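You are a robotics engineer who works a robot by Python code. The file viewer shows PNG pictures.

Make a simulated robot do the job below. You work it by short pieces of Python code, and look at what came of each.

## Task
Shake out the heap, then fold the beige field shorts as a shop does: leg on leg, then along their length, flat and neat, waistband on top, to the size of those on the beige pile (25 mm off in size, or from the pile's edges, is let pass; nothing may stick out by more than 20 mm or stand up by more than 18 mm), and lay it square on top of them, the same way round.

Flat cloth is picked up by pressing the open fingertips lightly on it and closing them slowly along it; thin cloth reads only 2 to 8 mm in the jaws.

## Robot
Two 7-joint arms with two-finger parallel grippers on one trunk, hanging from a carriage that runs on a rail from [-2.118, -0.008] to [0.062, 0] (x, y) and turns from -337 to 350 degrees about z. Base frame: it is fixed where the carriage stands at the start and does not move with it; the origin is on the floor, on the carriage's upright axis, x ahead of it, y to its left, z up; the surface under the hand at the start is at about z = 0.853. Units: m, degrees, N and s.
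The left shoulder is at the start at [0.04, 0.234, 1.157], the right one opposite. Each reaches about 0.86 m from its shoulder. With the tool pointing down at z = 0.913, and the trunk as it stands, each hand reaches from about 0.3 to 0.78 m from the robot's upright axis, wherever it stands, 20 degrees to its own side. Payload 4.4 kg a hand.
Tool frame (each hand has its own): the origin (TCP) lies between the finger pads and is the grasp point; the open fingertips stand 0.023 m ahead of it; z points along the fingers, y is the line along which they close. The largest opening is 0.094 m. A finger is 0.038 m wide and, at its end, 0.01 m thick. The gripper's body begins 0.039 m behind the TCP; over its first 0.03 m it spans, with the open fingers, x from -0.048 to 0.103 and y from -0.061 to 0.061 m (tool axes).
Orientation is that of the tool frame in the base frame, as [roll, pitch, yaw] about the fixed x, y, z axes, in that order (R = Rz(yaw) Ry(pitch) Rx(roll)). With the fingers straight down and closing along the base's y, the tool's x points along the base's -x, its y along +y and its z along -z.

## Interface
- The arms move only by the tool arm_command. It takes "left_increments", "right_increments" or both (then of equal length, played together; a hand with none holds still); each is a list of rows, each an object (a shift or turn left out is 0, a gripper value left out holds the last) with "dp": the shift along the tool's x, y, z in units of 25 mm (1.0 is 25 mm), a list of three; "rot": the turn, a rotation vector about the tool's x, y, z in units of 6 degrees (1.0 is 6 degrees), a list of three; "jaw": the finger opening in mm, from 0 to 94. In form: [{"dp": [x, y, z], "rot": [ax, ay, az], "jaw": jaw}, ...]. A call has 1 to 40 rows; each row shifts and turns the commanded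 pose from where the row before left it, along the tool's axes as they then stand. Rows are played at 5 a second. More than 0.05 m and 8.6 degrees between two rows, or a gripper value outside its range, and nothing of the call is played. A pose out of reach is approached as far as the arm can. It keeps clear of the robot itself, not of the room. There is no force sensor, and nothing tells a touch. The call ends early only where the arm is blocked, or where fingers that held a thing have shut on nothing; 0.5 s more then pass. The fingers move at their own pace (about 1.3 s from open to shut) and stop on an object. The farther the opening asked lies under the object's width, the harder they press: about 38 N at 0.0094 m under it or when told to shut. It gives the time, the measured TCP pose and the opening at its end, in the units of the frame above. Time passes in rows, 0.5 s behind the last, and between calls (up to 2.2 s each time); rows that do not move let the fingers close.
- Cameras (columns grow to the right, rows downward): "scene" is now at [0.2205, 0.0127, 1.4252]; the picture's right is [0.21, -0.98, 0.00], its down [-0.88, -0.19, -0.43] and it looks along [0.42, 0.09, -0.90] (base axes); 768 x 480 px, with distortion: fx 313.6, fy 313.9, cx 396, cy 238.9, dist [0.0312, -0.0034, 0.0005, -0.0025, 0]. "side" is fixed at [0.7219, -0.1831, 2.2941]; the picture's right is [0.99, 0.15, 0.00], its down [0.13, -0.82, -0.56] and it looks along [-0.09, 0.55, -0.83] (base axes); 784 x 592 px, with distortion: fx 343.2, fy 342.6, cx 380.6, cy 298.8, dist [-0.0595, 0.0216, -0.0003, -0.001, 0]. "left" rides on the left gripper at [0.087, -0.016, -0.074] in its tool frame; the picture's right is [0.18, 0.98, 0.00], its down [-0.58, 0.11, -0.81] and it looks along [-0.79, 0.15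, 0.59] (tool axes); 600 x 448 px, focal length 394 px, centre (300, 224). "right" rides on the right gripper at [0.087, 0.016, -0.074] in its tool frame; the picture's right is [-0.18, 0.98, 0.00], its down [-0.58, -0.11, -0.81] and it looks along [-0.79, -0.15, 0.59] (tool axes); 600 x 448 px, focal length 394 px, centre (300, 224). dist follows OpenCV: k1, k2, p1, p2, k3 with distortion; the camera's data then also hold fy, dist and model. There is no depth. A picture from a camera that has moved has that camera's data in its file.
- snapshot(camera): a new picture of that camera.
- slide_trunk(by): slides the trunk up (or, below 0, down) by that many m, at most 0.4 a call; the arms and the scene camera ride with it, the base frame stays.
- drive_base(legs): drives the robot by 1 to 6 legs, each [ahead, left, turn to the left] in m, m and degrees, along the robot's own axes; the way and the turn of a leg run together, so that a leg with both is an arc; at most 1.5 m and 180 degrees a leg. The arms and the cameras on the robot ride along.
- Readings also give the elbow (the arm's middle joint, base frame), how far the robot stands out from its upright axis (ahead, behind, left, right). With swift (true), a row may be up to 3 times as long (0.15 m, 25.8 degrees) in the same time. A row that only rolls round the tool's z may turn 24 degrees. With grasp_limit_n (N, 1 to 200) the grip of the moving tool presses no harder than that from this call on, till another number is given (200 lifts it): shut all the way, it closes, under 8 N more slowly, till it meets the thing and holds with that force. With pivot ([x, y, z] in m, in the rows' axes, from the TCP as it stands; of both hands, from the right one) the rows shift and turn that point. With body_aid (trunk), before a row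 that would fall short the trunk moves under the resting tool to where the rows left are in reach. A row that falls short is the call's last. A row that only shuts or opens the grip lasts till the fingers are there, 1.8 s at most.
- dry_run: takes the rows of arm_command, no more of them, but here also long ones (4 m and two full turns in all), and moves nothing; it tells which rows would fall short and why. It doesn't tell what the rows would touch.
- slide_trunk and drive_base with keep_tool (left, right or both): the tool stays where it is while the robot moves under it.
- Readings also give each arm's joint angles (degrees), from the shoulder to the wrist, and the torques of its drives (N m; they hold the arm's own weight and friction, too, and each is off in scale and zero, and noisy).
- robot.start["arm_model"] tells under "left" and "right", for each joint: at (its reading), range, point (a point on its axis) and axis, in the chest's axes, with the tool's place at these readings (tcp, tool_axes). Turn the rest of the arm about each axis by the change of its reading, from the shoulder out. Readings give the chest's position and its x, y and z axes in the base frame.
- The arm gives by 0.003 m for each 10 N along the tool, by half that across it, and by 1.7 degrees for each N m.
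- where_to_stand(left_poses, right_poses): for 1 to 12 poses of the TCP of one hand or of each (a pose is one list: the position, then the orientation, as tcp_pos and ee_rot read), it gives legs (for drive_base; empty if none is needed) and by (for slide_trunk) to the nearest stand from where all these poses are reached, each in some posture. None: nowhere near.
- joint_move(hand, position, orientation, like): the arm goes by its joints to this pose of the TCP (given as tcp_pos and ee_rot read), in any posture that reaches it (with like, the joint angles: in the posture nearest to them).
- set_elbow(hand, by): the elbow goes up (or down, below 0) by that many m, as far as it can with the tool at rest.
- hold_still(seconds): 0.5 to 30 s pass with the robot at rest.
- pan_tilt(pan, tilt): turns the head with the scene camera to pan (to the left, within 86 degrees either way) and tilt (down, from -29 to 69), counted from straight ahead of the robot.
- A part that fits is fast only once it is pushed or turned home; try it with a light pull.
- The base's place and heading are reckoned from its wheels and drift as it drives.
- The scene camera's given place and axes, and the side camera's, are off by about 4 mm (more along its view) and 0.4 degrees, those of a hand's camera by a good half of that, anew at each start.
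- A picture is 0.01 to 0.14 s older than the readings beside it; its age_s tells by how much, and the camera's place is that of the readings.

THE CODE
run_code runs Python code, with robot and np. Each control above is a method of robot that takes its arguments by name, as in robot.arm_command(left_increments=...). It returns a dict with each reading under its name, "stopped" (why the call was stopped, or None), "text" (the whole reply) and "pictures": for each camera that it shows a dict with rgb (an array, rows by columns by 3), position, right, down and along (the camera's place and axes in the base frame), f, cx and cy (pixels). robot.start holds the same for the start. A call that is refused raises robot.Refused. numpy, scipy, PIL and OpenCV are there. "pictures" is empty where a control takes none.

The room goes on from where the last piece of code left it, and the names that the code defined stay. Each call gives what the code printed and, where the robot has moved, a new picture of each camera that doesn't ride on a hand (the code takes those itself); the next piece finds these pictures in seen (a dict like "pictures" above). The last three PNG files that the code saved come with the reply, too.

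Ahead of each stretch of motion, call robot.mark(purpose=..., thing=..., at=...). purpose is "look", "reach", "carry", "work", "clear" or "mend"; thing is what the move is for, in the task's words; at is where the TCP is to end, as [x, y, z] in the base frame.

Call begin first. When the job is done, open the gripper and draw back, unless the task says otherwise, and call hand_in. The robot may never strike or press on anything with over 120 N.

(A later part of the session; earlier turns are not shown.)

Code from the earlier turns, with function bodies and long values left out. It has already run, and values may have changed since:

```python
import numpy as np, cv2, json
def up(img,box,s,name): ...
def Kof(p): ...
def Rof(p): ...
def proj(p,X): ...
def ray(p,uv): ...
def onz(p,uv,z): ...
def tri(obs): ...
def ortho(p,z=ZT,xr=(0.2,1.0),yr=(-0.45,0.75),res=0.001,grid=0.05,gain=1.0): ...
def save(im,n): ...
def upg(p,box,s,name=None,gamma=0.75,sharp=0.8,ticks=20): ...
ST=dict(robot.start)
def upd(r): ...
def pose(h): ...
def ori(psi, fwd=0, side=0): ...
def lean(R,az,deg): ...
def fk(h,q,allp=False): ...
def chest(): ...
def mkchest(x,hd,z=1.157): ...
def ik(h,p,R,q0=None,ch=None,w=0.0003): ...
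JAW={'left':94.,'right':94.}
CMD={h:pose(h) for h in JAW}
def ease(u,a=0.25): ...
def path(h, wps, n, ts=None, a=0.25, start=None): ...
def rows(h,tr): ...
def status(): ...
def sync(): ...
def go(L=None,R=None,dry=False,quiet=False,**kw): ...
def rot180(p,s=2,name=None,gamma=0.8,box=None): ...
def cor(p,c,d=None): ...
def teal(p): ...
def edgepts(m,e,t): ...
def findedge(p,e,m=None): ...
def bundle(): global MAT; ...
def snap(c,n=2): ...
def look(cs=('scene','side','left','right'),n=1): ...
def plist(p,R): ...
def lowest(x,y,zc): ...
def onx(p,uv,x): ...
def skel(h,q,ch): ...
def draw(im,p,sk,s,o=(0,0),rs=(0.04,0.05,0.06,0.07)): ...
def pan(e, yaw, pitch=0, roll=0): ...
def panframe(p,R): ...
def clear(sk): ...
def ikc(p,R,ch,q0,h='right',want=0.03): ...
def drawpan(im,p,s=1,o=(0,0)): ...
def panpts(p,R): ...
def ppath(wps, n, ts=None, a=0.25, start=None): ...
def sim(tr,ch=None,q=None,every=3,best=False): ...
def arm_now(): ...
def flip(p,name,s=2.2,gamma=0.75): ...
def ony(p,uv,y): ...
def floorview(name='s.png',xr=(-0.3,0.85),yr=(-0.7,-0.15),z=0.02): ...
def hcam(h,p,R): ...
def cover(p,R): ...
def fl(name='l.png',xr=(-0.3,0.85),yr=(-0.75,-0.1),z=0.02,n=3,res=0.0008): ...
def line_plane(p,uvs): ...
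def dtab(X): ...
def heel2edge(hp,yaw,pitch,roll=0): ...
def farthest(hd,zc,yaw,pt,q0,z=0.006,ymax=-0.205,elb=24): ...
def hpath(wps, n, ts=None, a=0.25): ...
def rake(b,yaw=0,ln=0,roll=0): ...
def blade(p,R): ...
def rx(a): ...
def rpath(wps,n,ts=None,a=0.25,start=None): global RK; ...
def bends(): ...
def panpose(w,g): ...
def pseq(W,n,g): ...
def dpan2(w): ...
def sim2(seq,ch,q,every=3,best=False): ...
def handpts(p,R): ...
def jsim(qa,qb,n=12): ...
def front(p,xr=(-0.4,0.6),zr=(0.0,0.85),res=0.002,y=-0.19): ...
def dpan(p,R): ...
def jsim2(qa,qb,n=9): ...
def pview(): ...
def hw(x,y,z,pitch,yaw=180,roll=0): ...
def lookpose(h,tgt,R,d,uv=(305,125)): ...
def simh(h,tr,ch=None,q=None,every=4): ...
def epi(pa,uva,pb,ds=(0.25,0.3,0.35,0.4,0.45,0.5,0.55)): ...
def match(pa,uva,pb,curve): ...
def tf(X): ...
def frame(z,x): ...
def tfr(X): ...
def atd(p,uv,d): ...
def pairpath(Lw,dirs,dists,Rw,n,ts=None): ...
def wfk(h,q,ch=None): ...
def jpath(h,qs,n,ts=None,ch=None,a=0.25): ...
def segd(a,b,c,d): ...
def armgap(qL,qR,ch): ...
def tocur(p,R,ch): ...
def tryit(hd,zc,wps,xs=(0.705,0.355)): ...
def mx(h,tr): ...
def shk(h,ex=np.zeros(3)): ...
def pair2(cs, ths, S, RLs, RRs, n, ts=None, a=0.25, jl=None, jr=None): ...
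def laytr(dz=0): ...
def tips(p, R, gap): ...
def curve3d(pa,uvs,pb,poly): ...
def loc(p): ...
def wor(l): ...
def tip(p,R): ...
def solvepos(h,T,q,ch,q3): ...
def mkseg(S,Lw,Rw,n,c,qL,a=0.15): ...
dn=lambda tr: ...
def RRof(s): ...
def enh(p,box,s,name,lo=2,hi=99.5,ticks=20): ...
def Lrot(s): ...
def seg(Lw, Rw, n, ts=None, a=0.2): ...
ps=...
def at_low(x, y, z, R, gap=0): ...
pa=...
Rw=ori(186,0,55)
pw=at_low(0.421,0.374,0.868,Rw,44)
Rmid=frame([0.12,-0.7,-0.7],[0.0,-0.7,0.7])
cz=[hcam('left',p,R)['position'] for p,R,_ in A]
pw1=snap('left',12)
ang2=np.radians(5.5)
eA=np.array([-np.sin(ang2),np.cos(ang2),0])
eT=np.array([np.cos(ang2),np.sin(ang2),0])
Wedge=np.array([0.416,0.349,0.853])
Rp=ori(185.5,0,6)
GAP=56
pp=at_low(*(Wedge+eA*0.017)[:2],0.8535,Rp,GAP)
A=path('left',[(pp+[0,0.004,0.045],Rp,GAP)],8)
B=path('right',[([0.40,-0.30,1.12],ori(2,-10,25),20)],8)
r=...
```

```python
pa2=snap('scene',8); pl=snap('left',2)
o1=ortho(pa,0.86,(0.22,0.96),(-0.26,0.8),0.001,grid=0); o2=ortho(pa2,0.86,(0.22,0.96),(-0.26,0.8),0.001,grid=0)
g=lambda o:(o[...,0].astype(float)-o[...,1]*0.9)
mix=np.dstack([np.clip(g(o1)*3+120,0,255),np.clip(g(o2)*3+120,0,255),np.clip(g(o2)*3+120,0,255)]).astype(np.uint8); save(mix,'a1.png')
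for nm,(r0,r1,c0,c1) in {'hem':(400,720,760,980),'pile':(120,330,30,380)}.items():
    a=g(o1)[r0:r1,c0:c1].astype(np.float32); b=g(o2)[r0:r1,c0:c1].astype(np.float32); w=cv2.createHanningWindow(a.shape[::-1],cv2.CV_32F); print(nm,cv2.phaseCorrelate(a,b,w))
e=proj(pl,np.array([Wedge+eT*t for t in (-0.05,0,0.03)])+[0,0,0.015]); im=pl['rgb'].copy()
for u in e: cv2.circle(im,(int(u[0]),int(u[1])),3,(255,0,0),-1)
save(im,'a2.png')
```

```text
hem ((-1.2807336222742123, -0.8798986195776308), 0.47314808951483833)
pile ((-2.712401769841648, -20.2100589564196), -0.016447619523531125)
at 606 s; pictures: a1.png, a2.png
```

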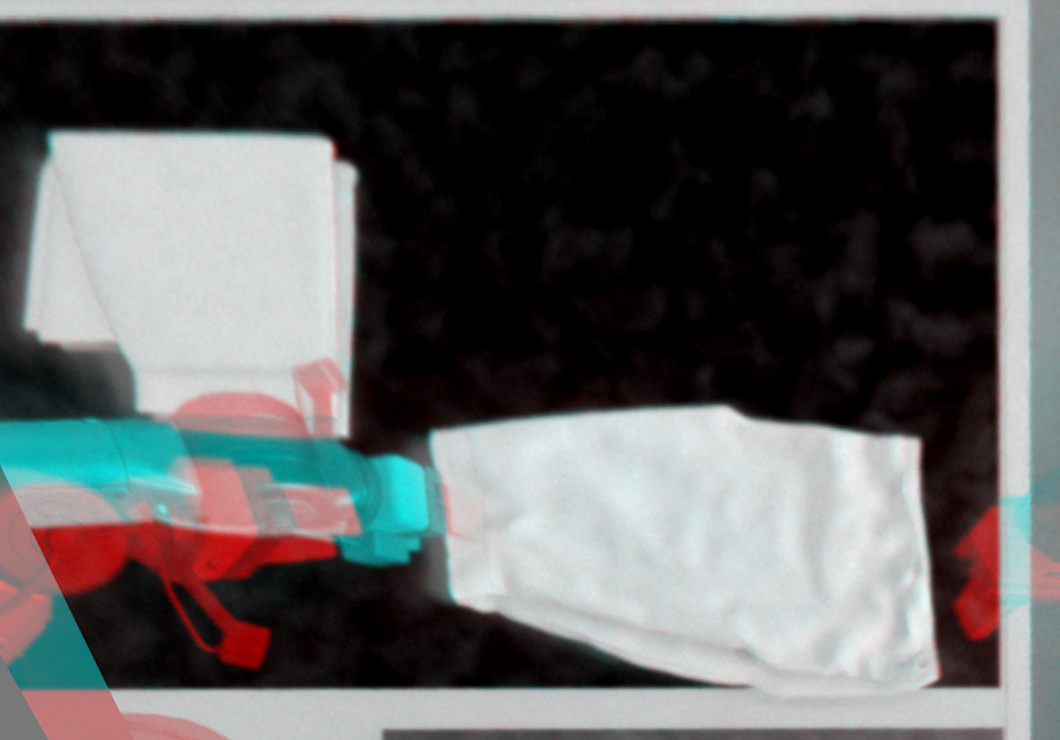

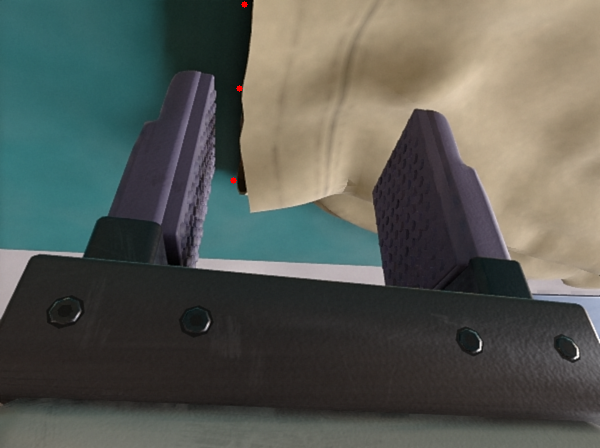

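```python
pp=at_low(*(Wedge+eA*0.016)[:2],0.8528,Rp,GAP)
A=path('left',[(pp+[0,0,0.012],Rp,GAP),(pp,Rp,GAP)],5,ts=[3,5],a=0.15)
robot.mark(purpose='work',thing='beige field shorts: pinch the waistband',at=[float(x) for x in pp])
go(L=A)
pl1=snap('left',1)
def cpose(j): return (pp-eA*0.42*(GAP-j)/1000+[0,0,-(GAP-j)/2000*np.sin(np.radians(6))],Rp,j)
cl=[cpose(j) for j in (49,42,35,28,21,15)]+[(cpose(9)[0],Rp,0.)]*2
go(L=cl)
pl2=snap('left',2); save(np.vstack([upg(pl1,(100,0,500,270),2,gamma=0.7),upg(pl2,(100,0,500,270),2,gamma=0.7)]),'a3.png')
```

```text
left [0.4181 0.3302 0.8802] err [0.2 0.5 0.6] mm 0.4 deg; grip 0.0552 q [56.2, 94.2, -117.3, 125.6, -133.6, 36.9, 80.4] tq [3.24, 11.07, 3.21, 2.87, 0.06, -0.14, 0.04] elbow [0.345, 0.54, 1.295]
right [ 0.1614 -0.4427  1.1207] err [ 0.1 -0.1  0. ] mm 0.0 deg; grip 0.0192 q [97.6, 96.8, -105.7, 135.5, -71.1, 74.7, -139.2] tq [6.29, -2.88, 7.17, 2.13, 0.41, 0.1, -0.14] elbow [-0.173, -0.564, 1.297]
t 608.4 chest [0.059, 0.0002, 1.3076] [0.0572, -0.0006, -24.7] stopped None
left [0.4204 0.3119 0.883 ] err [0.6 1.8 5.8] mm 0.1 deg; grip 0.0092 q [56.5, 92.2, -116.4, 127.0, -134.0, 39.1, 83.3] tq [3.27, 7.81, 1.43, 1.43, -0.04, -0.3, 0.08] elbow [0.355, 0.535, 1.289]
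right [ 0.1619 -0.4416  1.1201] err [ 0.6  1.  -0.6] mm 0.0 deg; grip 0.0192 q [97.6, 96.8, -105.8, 135.5, -71.2, 74.6, -139.2] tq [6.49, -2.89, 7.23, 2.04, 0.44, 0.12, -0.15] elbow [-0.173, -0.564, 1.297]
t 610.7 chest [0.0594, 0.0011, 1.3077] [0.0572, -0.0006, -24.6] stopped None
at 611 s; pictures: scene, side, a3.png
```

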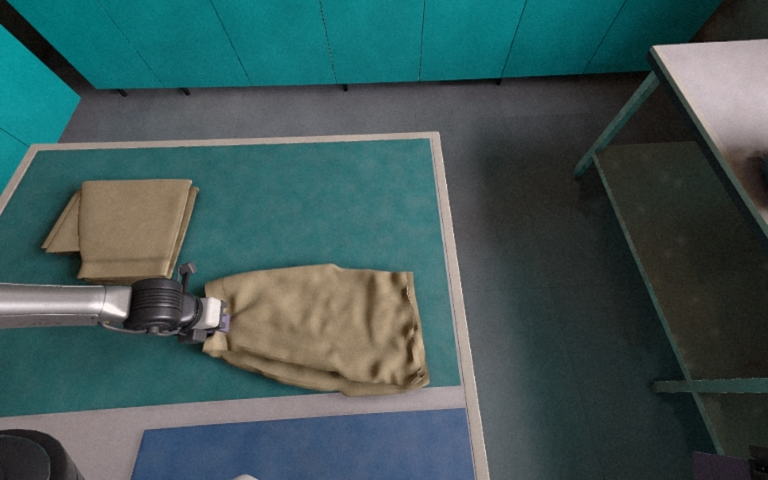

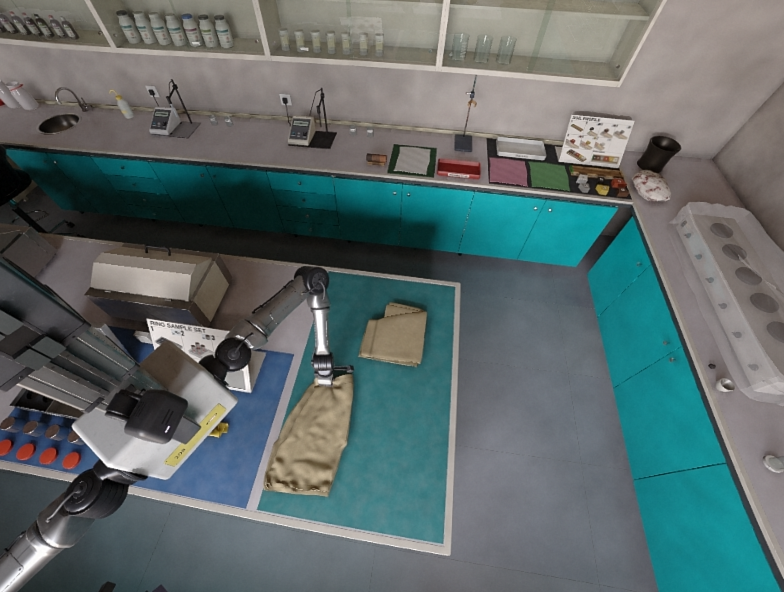

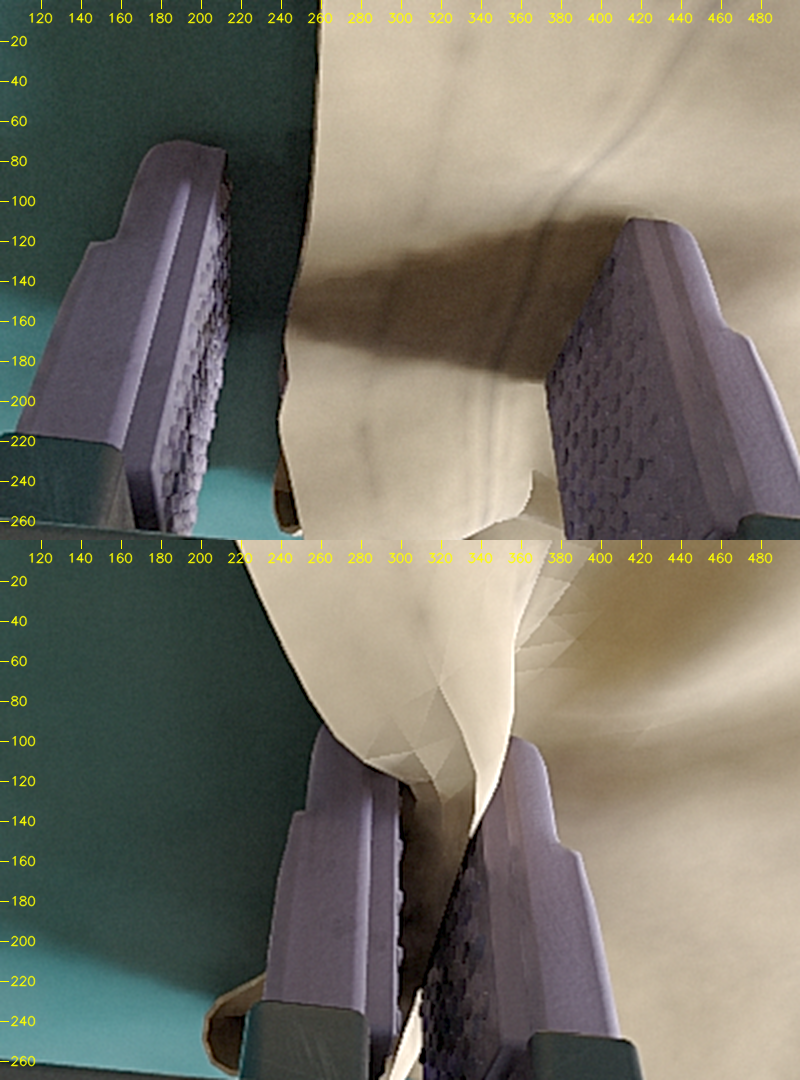

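```python
O2=Wedge-eA*0.27
def w2(u,h,t=0): return O2+eA*u+eT*t+[0,0,h]
def l2(p): v=np.array(p)-O2; return np.array([v@eA,v[2],v@eT])
def tpath(h,wps,n,ts=None,a=0.15):
    st=(tip(*CMD[h]),CMD[h][1],JAW[h]); tr=path(h,wps,n,ts=ts,a=a,start=st)
    return [(p-R.apply([0,0,0.023]),R,j) for p,R,j in tr]
print(l2(tip(*CMD['left'])))
A=tpath('left',[(w2(0.218,0.035),ori(185.5,0,14),0),(w2(0.175,0.095),ori(185.5,0,18),0),(w2(0.095,0.17),ori(185.5,0,12),0),(w2(0.0,0.205),ori(185.5,0,-4),0)],16)
A2=path('left',[(w2(-0.07,0.175+0.02),ori(185.5,0,-20),0),(w2(-0.15,0.115+0.018),ori(185.5,0,-38),0),(w2(-0.235,0.05),ori(185.5,0,-55),0)],14,start=A[-1])
r=go(L=A+A2,dry=True); simh('left',A+A2,every=5)
if 'every row' in r['text']:
    robot.mark(purpose='work',thing='beige field shorts: fold the waist over the legs',at=[float(x) for x in A2[-1][0]])
    go(L=A)
    ps=look(('scene','left','side'),2)
    upg(ps['side'],(250,370,390,510),7,'a1.png',gamma=1.2); upg(ps['scene'],(200,220,460,420),4,'a2.png',gamma=0.8); upg(ps['left'],(0,0,600,280),2,'a3.png',gamma=0.7)
```

```text
[2.28468168e-01 1.31566272e-03 3.92338887e-17]
left 30 rows; max step mm 30.1 deg 5.2
left hand would fall short: row 9, 10, 11, 12, 13, 14, 15 (row 9: joint 4 at its end (1 is at the shoulder); short by 0.018 m and 1.0 degrees; another posture of the arm reaches the last pose; with body_aid the robot looks for a place from which the rows are in reach)
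l 0 [0.42 0.31 0.88] [  56   92 -117  127 -135   38   84] err 0 0.0 elb [0.36 0.54 1.29]
l 5 [0.42 0.26 0.97] [  60  100 -108  138 -120   38   74] err 0 0.0 elb [0.32 0.55 1.32]
l 10 [0.43 0.17 1.05] [ -43  145  -11  142 -141   10  140] err 22 4.8 elb [0.49 0.3  1.51]
l 15 [0.44 0.08 1.08] [-64 131  44 142 -97  65 118] err 1 0.3 elb [0.53 0.34 1.4 ]
l 20 [0.45 0.01 1.05] [-64 145  43 132 -84  63 115] err 41 8.6 elb [0.55 0.25 1.43]
l 25 [ 0.46 -0.11  0.95] [-64 145  41 126 -79  59 108] err 176 35.3 elb [0.55 0.25 1.43]
l 29 [ 0.46 -0.15  0.9 ] [-64 145  39 125 -78  56 107] err 239 46.6 elb [0.55 0.25 1.43]
at 611 s; pictures: scene, side
```

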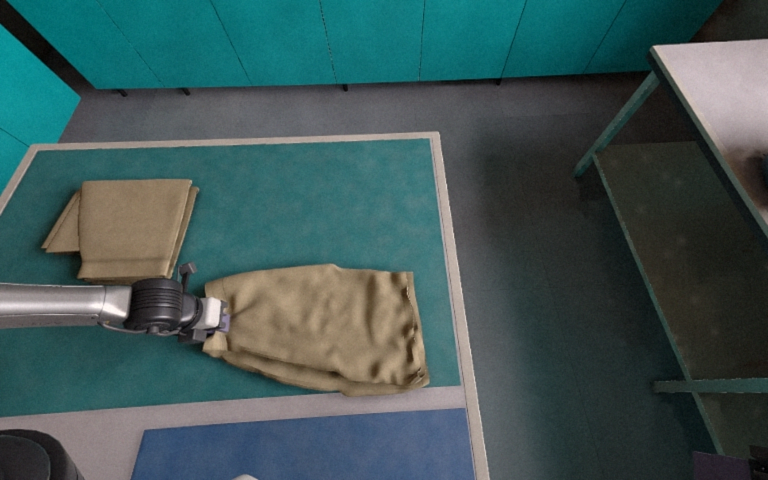

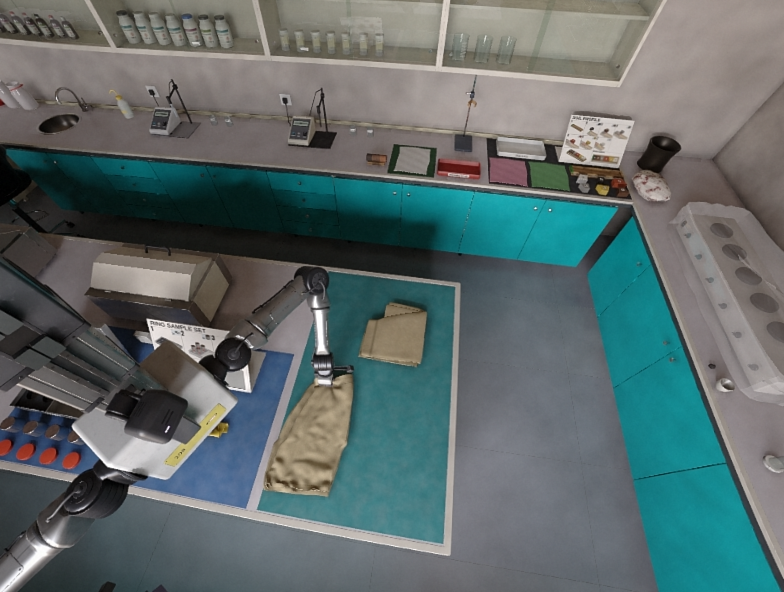

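```python
sh=skel('left',ST['left_joint angles'],chest())[1]; print(sh)
def mkW(l1,l2_,l3):
    A=tpath('left',[(w2(0.218,0.035),ori(185.5,0,16),0),(w2(0.175,0.09),ori(185.5,l1,30),0),(w2(0.095,0.158),ori(185.5,l2_,26),0),(w2(0.0,0.20),ori(185.5,l3,-8),0)],18)
    st=(tip(*A[-1][:2]),A[-1][1],0.)
    A2=path('left',[(w2(-0.07,0.175),ori(185.5,2,-25),0),(w2(-0.15,0.11),ori(185.5,0,-40),0),(w2(-0.225,0.035),ori(185.5,0,-55),0)],14,start=st)
    A2=[(p-R.apply([0,0,0.023]),R,j) for p,R,j in A2]
    print([round(float(np.linalg.norm(p-R.apply([0,0,0.162])-sh)),3) for p,R,_ in A+A2])
    return A,A2
A,A2=mkW(4,13,11)
r=go(L=A+A2,dry=True); simh('left',A+A2,every=5)
```

```text
[0.19419088 0.19698656 1.3079384 ]
[0.373, 0.369, 0.364, 0.359, 0.353, 0.348, 0.335, 0.321, 0.312, 0.308, 0.3, 0.295, 0.296, 0.3, 0.308, 0.317, 0.324, 0.326, 0.327, 0.332, 0.343, 0.36, 0.382, 0.411, 0.446, 0.484, 0.522, 0.561, 0.598, 0.626, 0.643, 0.649]
left 32 rows; max step mm 34.7 deg 5.3
every row is in reach
l 0 [0.42 0.31 0.88] [  56   92 -117  127 -135   38   84] err 0 0.0 elb [0.36 0.54 1.29]
l 5 [0.43 0.27 0.96] [  58  102 -110  131  -95   26   47] err 0 0.0 elb [0.31 0.55 1.32]
l 10 [0.44 0.16 1.04] [ 65  89 -91 140 -94  56  75] err 0 0.0 elb [0.38 0.52 1.29]
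l 15 [0.45 0.09 1.07] [ 77  62 -91 137 -91  87 105] err 0 0.0 elb [0.51 0.4  1.26]
l 20 [0.45 0.05 1.07] [ 82  51 -97 132 -90  93 114] err 0 0.0 elb [0.54 0.33 1.27]
l 25 [ 0.46 -0.06  1.  ] [  74   21 -100  104  -92  111  118] err 0 0.0 elb [0.55 0.15 1.2 ]
l 30 [ 0.46 -0.16  0.9 ] [  70   -7 -117   58  -85  113  100] err 0 0.0 elb [ 0.47 -0.01  1.17]
l 31 [ 0.47 -0.16  0.9 ] [  70   -8 -118   56  -85  113   99] err 0 0.0 elb [ 0.47 -0.02  1.17]
at 611 s; pictures: scene, side
```

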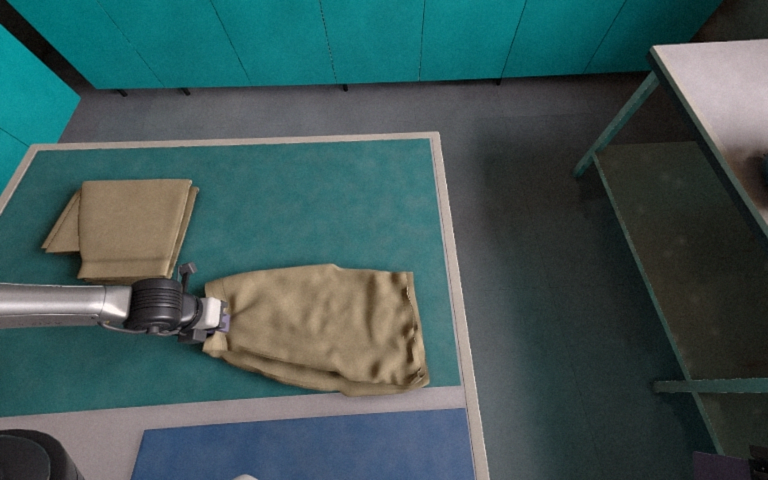

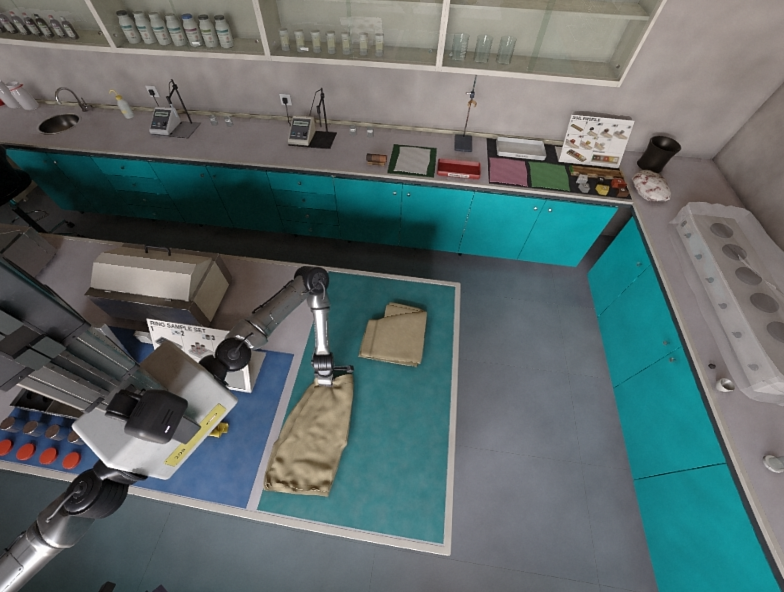

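```python
robot.mark(purpose='work',thing='beige field shorts: fold the waist over the legs',at=[float(x) for x in A2[-1][0]])
go(L=A)
ps=look(('scene','left','side'),3)
upg(ps['side'],(250,370,390,510),7,'a1.png',gamma=1.2); upg(ps['scene'],(200,220,460,420),4,'a2.png',gamma=0.8); upg(ps['left'],(0,0,600,280),2,'a3.png',gamma=0.7)
```

```text
left [0.4469 0.0773 1.0755] err [ 0.4 -0.2  0.1] mm 0.1 deg; grip 0.0064 q [77.1, 58.9, -90.3, 135.5, -89.8, 91.2, 107.8] tq [15.34, 4.31, 6.26, 2.33, 0.5, -0.1, 0.05] elbow [0.516, 0.382, 1.258]
right [ 0.1615 -0.4428  1.1208] err [ 0.2 -0.2  0.1] mm 0.1 deg; grip 0.0192 q [97.7, 96.8, -105.7, 135.5, -71.1, 74.7, -139.2] tq [6.35, -2.55, 7.15, 2.0, 0.42, 0.08, -0.17] elbow [-0.173, -0.564, 1.297]
t 614.6 chest [0.059, 0.0001, 1.3073] [0.0572, -0.0006, -24.6] stopped None
at 615 s; pictures: scene, side, a1.png, a2.png, a3.png
```

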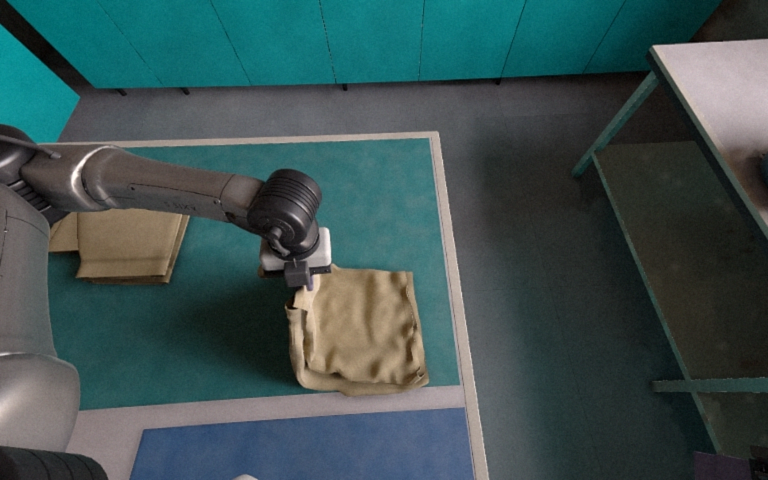

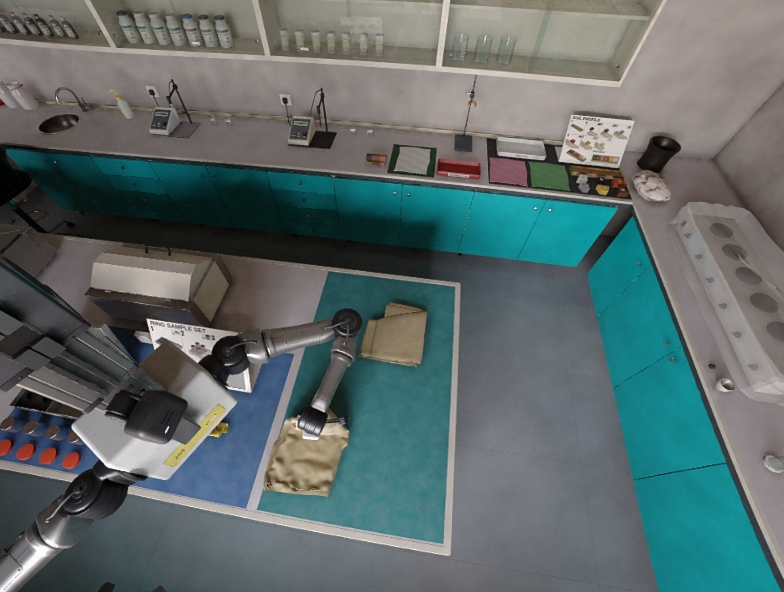

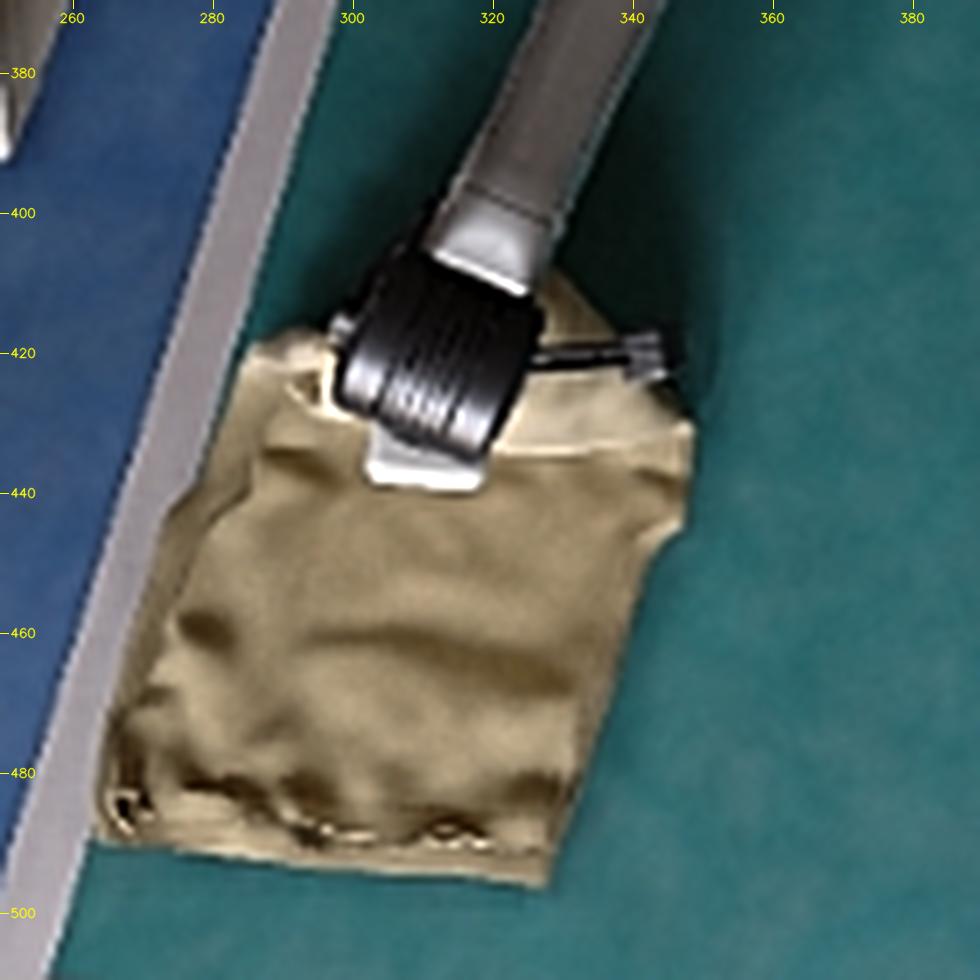

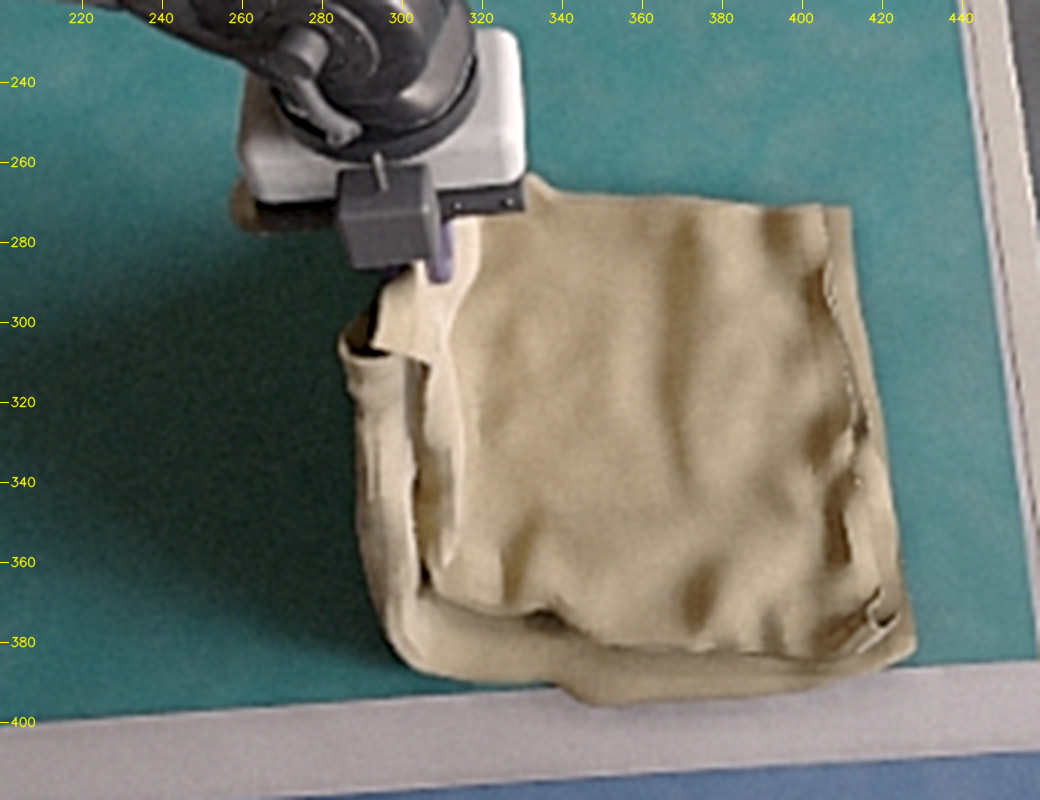

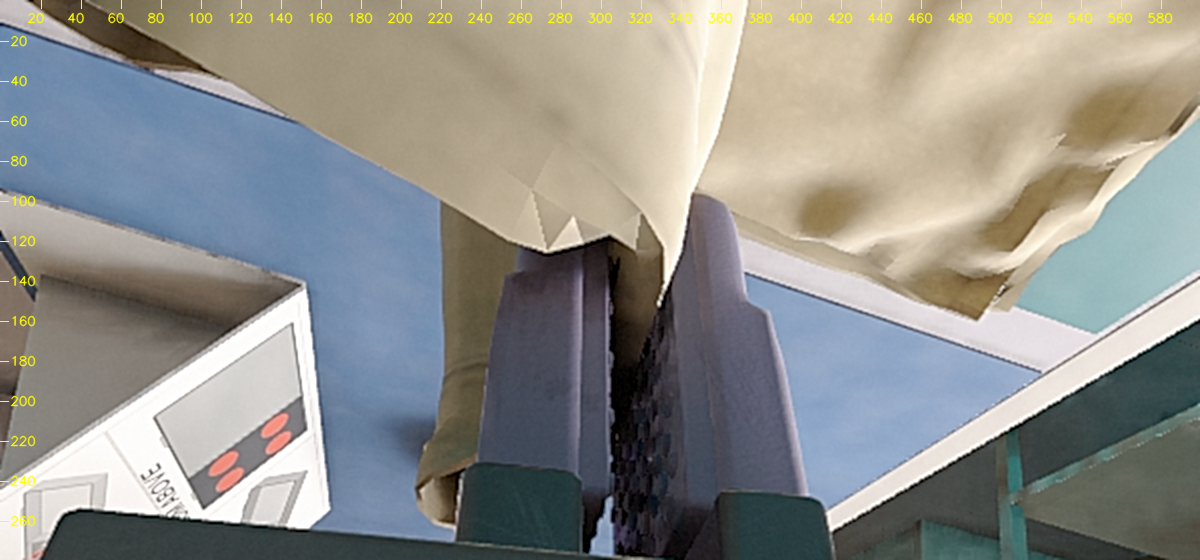

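```python
A2=tpath('left',[(w2(-0.07,0.172),ori(185.5,2,-25),0),(w2(-0.145,0.11),ori(185.5,0,-40),0),(w2(-0.205,0.055),ori(185.5,0,-52),0)],15)
r=go(L=A2,dry=True)
if 'every row' in r['text']:
    go(L=A2)
    ps=look(('scene','left','side'),4)
    save(ortho(ps['scene'],0.875,(0.22,0.66),(-0.3,0.2),0.0005),'a1.png')
    save(ortho(ps['side'],0.875,(0.22,0.66),(-0.3,0.2),0.0005),'a2.png'); upg(ps['left'],(0,0,600,280),2,'a3.png',gamma=0.8)
```

```text
left 15 rows; max step mm 25.8 deg 3.9
every row is in reach
left [ 0.463  -0.141   0.9221] err [-0.3  0.9 -0.1] mm 0.1 deg; grip 0.0064 q [75.4, -2.7, -120.3, 68.7, -80.3, 107.9, 105.0] tq [22.35, -1.46, 5.52, 0.77, 0.27, 0.76, 0.14] elbow [0.499, 0.006, 1.198]
right [ 0.1614 -0.4424  1.1206] err [ 0.1  0.2 -0.1] mm 0.0 deg; grip 0.0192 q [97.6, 96.8, -105.8, 135.5, -71.2, 74.6, -139.2] tq [6.15, -2.49, 7.13, 1.68, 0.4, 0.1, -0.15] elbow [-0.173, -0.564, 1.297]
t 618.6 chest [0.059, 0.0004, 1.3078] [0.0572, -0.0006, -24.6] stopped None
at 619 s; pictures: scene, side, a1.png, a2.png, a3.png
```

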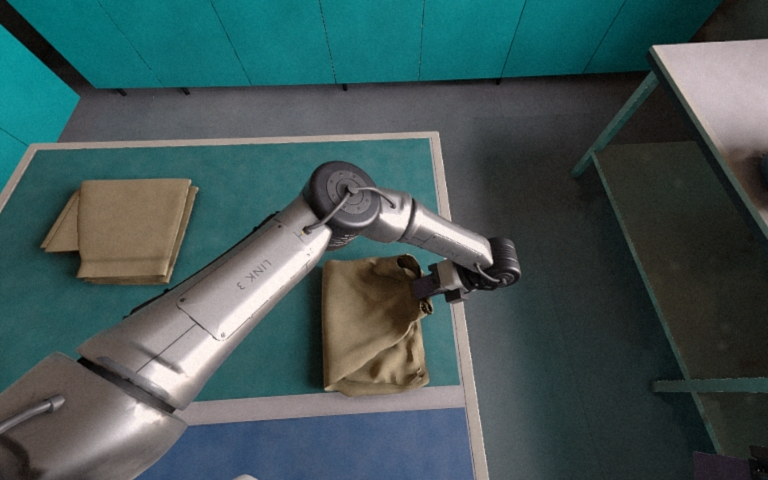

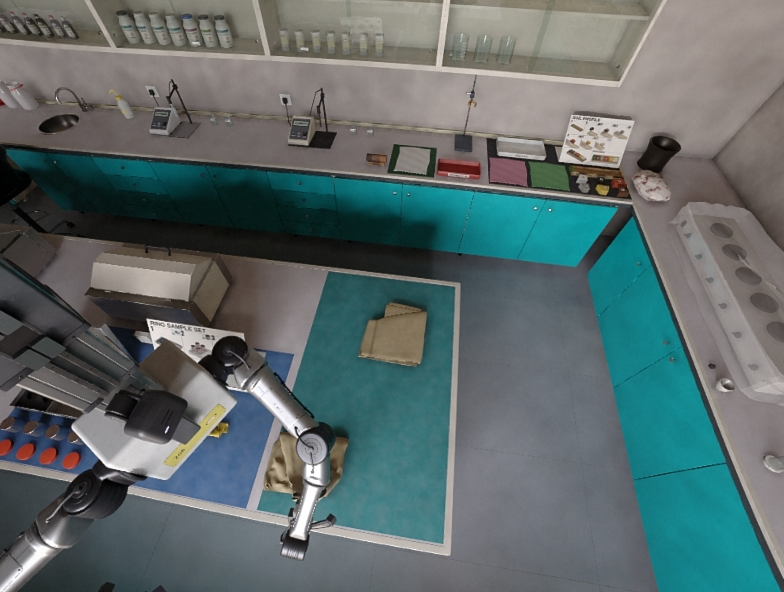

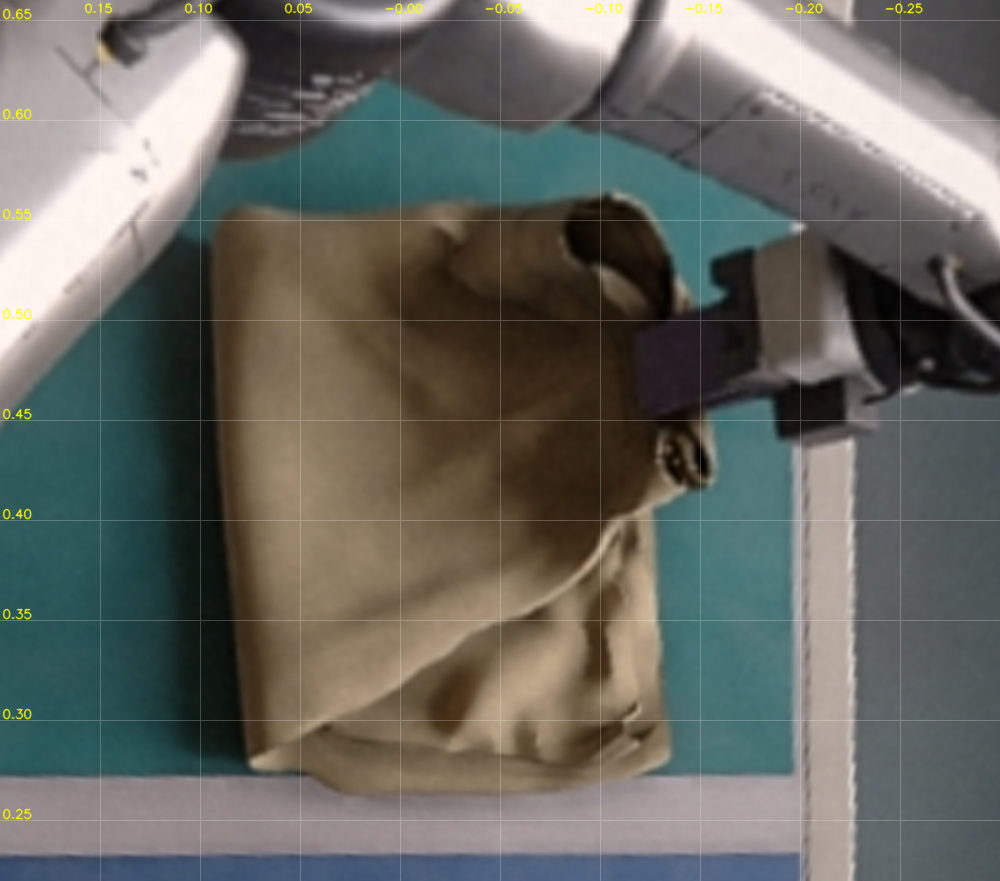

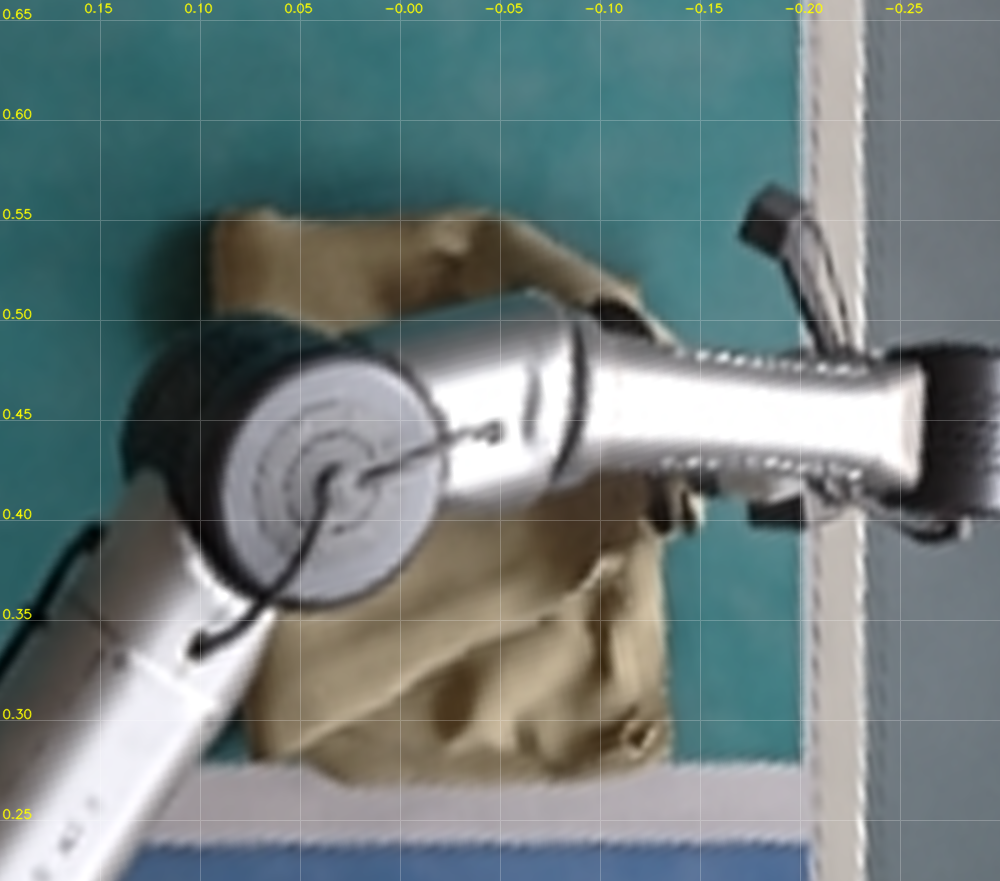

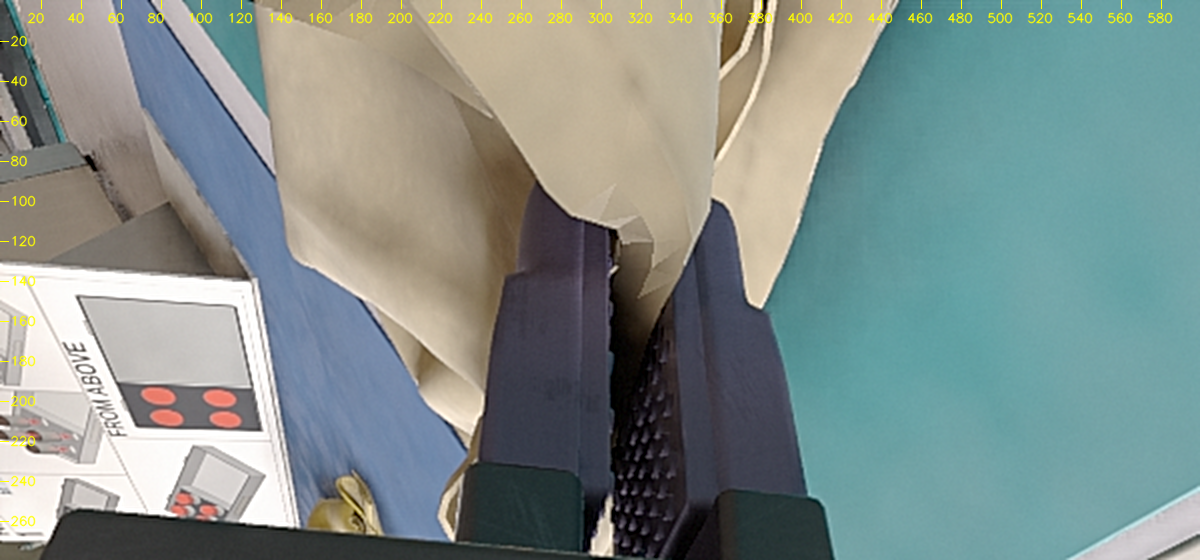

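```python
Re=ori(185.5,0,-52)
A3=tpath('left',[(w2(-0.232,0.026),Re,0)],5)
pe=A3[-1][0]
A4=path('left',[(pe-eA*0.003+[0,0,0.007],Re,24),(pe-eA*0.028+[0,0,0.012],ori(185.5,0,-48),32),(pe-eA*0.05+[0,0,0.035],ori(185.5,0,-40),36),(pe-eA*0.045+[0.01,0,0.11],ori(185.5,15,-22),36)],13,ts=[3.5,7,10,13],a=0.1,start=A3[-1])
r=go(L=A3+A4,dry=True)
if 'every row' in r['text']:
    go(L=A3)
    pq=snap('scene',2)
    robot.mark(purpose='clear',thing='beige field shorts: let go of the waistband',at=[float(x) for x in A4[-1][0]])
    go(L=A4)
    ps=look(('scene','left','side'),4)
    save(np.hstack([ortho(pq,0.875,(0.22,0.66),(-0.26,0.14),0.0006),ortho(ps['scene'],0.875,(0.22,0.66),(-0.26,0.14),0.0006)]),'a1.png')
    upg(ps['left'],(0,0,600,280),2,'a3.png',gamma=0.8)
```

```text
left 18 rows; max step mm 32.0 deg 8.7
every row is in reach
left [ 0.4659 -0.1678  0.8931] err [ 0.   0.9 -0.1] mm 0.2 deg; grip 0.0064 q [71.1, -8.8, -121.7, 55.4, -82.2, 107.8, 98.7] tq [22.64, -2.33, 4.87, 0.75, 0.15, 0.58, 0.18] elbow [0.468, -0.023, 1.174]
right [ 0.1614 -0.4425  1.1207] err [0.1 0.1 0. ] mm 0.0 deg; grip 0.0192 q [97.6, 96.8, -105.8, 135.5, -71.2, 74.6, -139.2] tq [6.14, -2.85, 7.14, 1.88, 0.43, 0.09, -0.2] elbow [-0.173, -0.564, 1.297]
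t 620.3 chest [0.0589, 0.0003, 1.3078] [0.0572, -0.0006, -24.6] stopped None
Traceback (most recent call last):
  File "code216", line 10, in <module>
    go(L=A4)
    ~~^^^^^^
  File "code4", line 77, in go
    r=upd(robot.arm_command(**args,**kw))
          ~~~~~~~~~~~~~~~~~^^^^^^^^^^^^^
Refused: row 11 steps farther than a row can; nothing moved
at 620 s; pictures: scene, side
```

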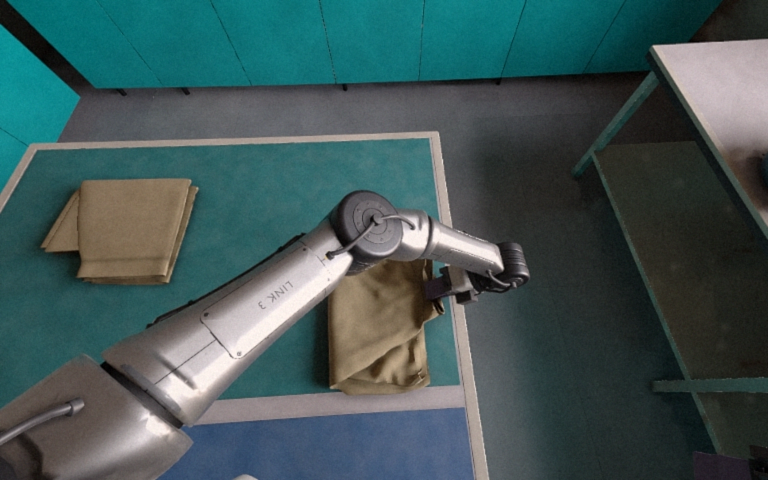

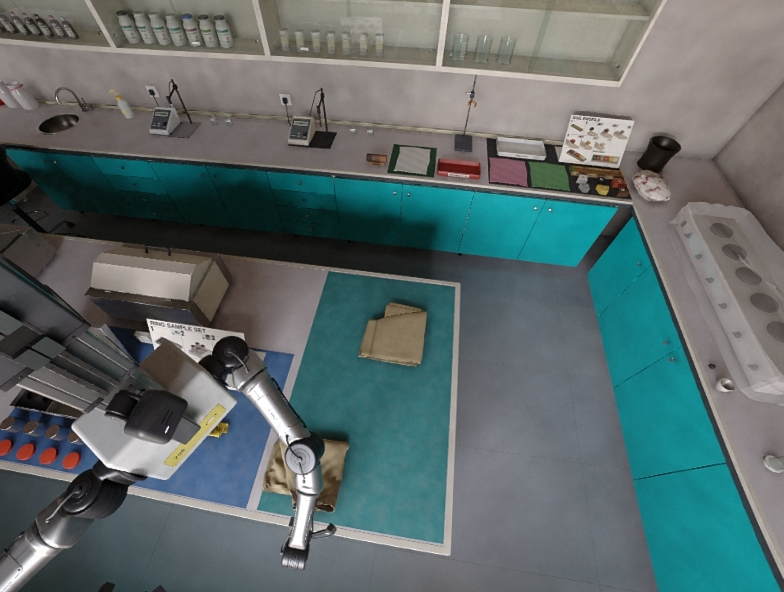

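```python
pq2=snap('side',4)
save(np.hstack([ortho(pq,0.875,(0.22,0.66),(-0.26,0.14),0.0006),ortho(pq2,0.875,(0.22,0.66),(-0.26,0.14),0.0006)]),'a1.png')
A4=path('left',[(pe-eA*0.003+[0,0,0.007],Re,24),(pe-eA*0.028+[0,0,0.012],ori(185.5,0,-48),32),(pe-eA*0.05+[0,0,0.035],ori(185.5,0,-40),36),(pe-eA*0.045+[0.01,0,0.11],ori(185.5,15,-22),36)],15,ts=[3.5,7,10,15],a=0.1)
print(mx('left',A4))
go(L=A4)
ps=look(('scene','left','side'),4)
save(np.hstack([ortho(ps['scene'],0.875,(0.22,0.66),(-0.26,0.14),0.0006),ortho(ps['side'],0.875,(0.22,0.66),(-0.26,0.14),0.0006)]),'a2.png')
upg(ps['left'],(0,0,600,280),2,'a3.png',gamma=0.8)
```

```text
(np.float64(18.720258926908944), np.float64(5.198025696657233))
left [ 0.4803 -0.2129  1.0035] err [0.1 0.6 0.3] mm 0.3 deg; grip 0.0364 q [81.2, 5.5, -103.9, 75.4, -76.0, 92.2, 102.5] tq [23.52, 0.25, 7.48, 0.91, 0.37, 0.24, 0.04] elbow [0.532, 0.045, 1.243]
right [ 0.1613 -0.4427  1.1207] err [ 0.  -0.1  0. ] mm 0.0 deg; grip 0.0192 q [97.6, 96.9, -105.8, 135.5, -71.2, 74.6, -139.2] tq [6.15, -3.42, 7.03, 2.14, 0.39, 0.11, -0.16] elbow [-0.173, -0.564, 1.297]
t 623.7 chest [0.059, 0.0002, 1.3078] [0.0571, -0.0006, -24.7] stopped None
at 624 s; pictures: scene, side, a1.png, a2.png, a3.png
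```

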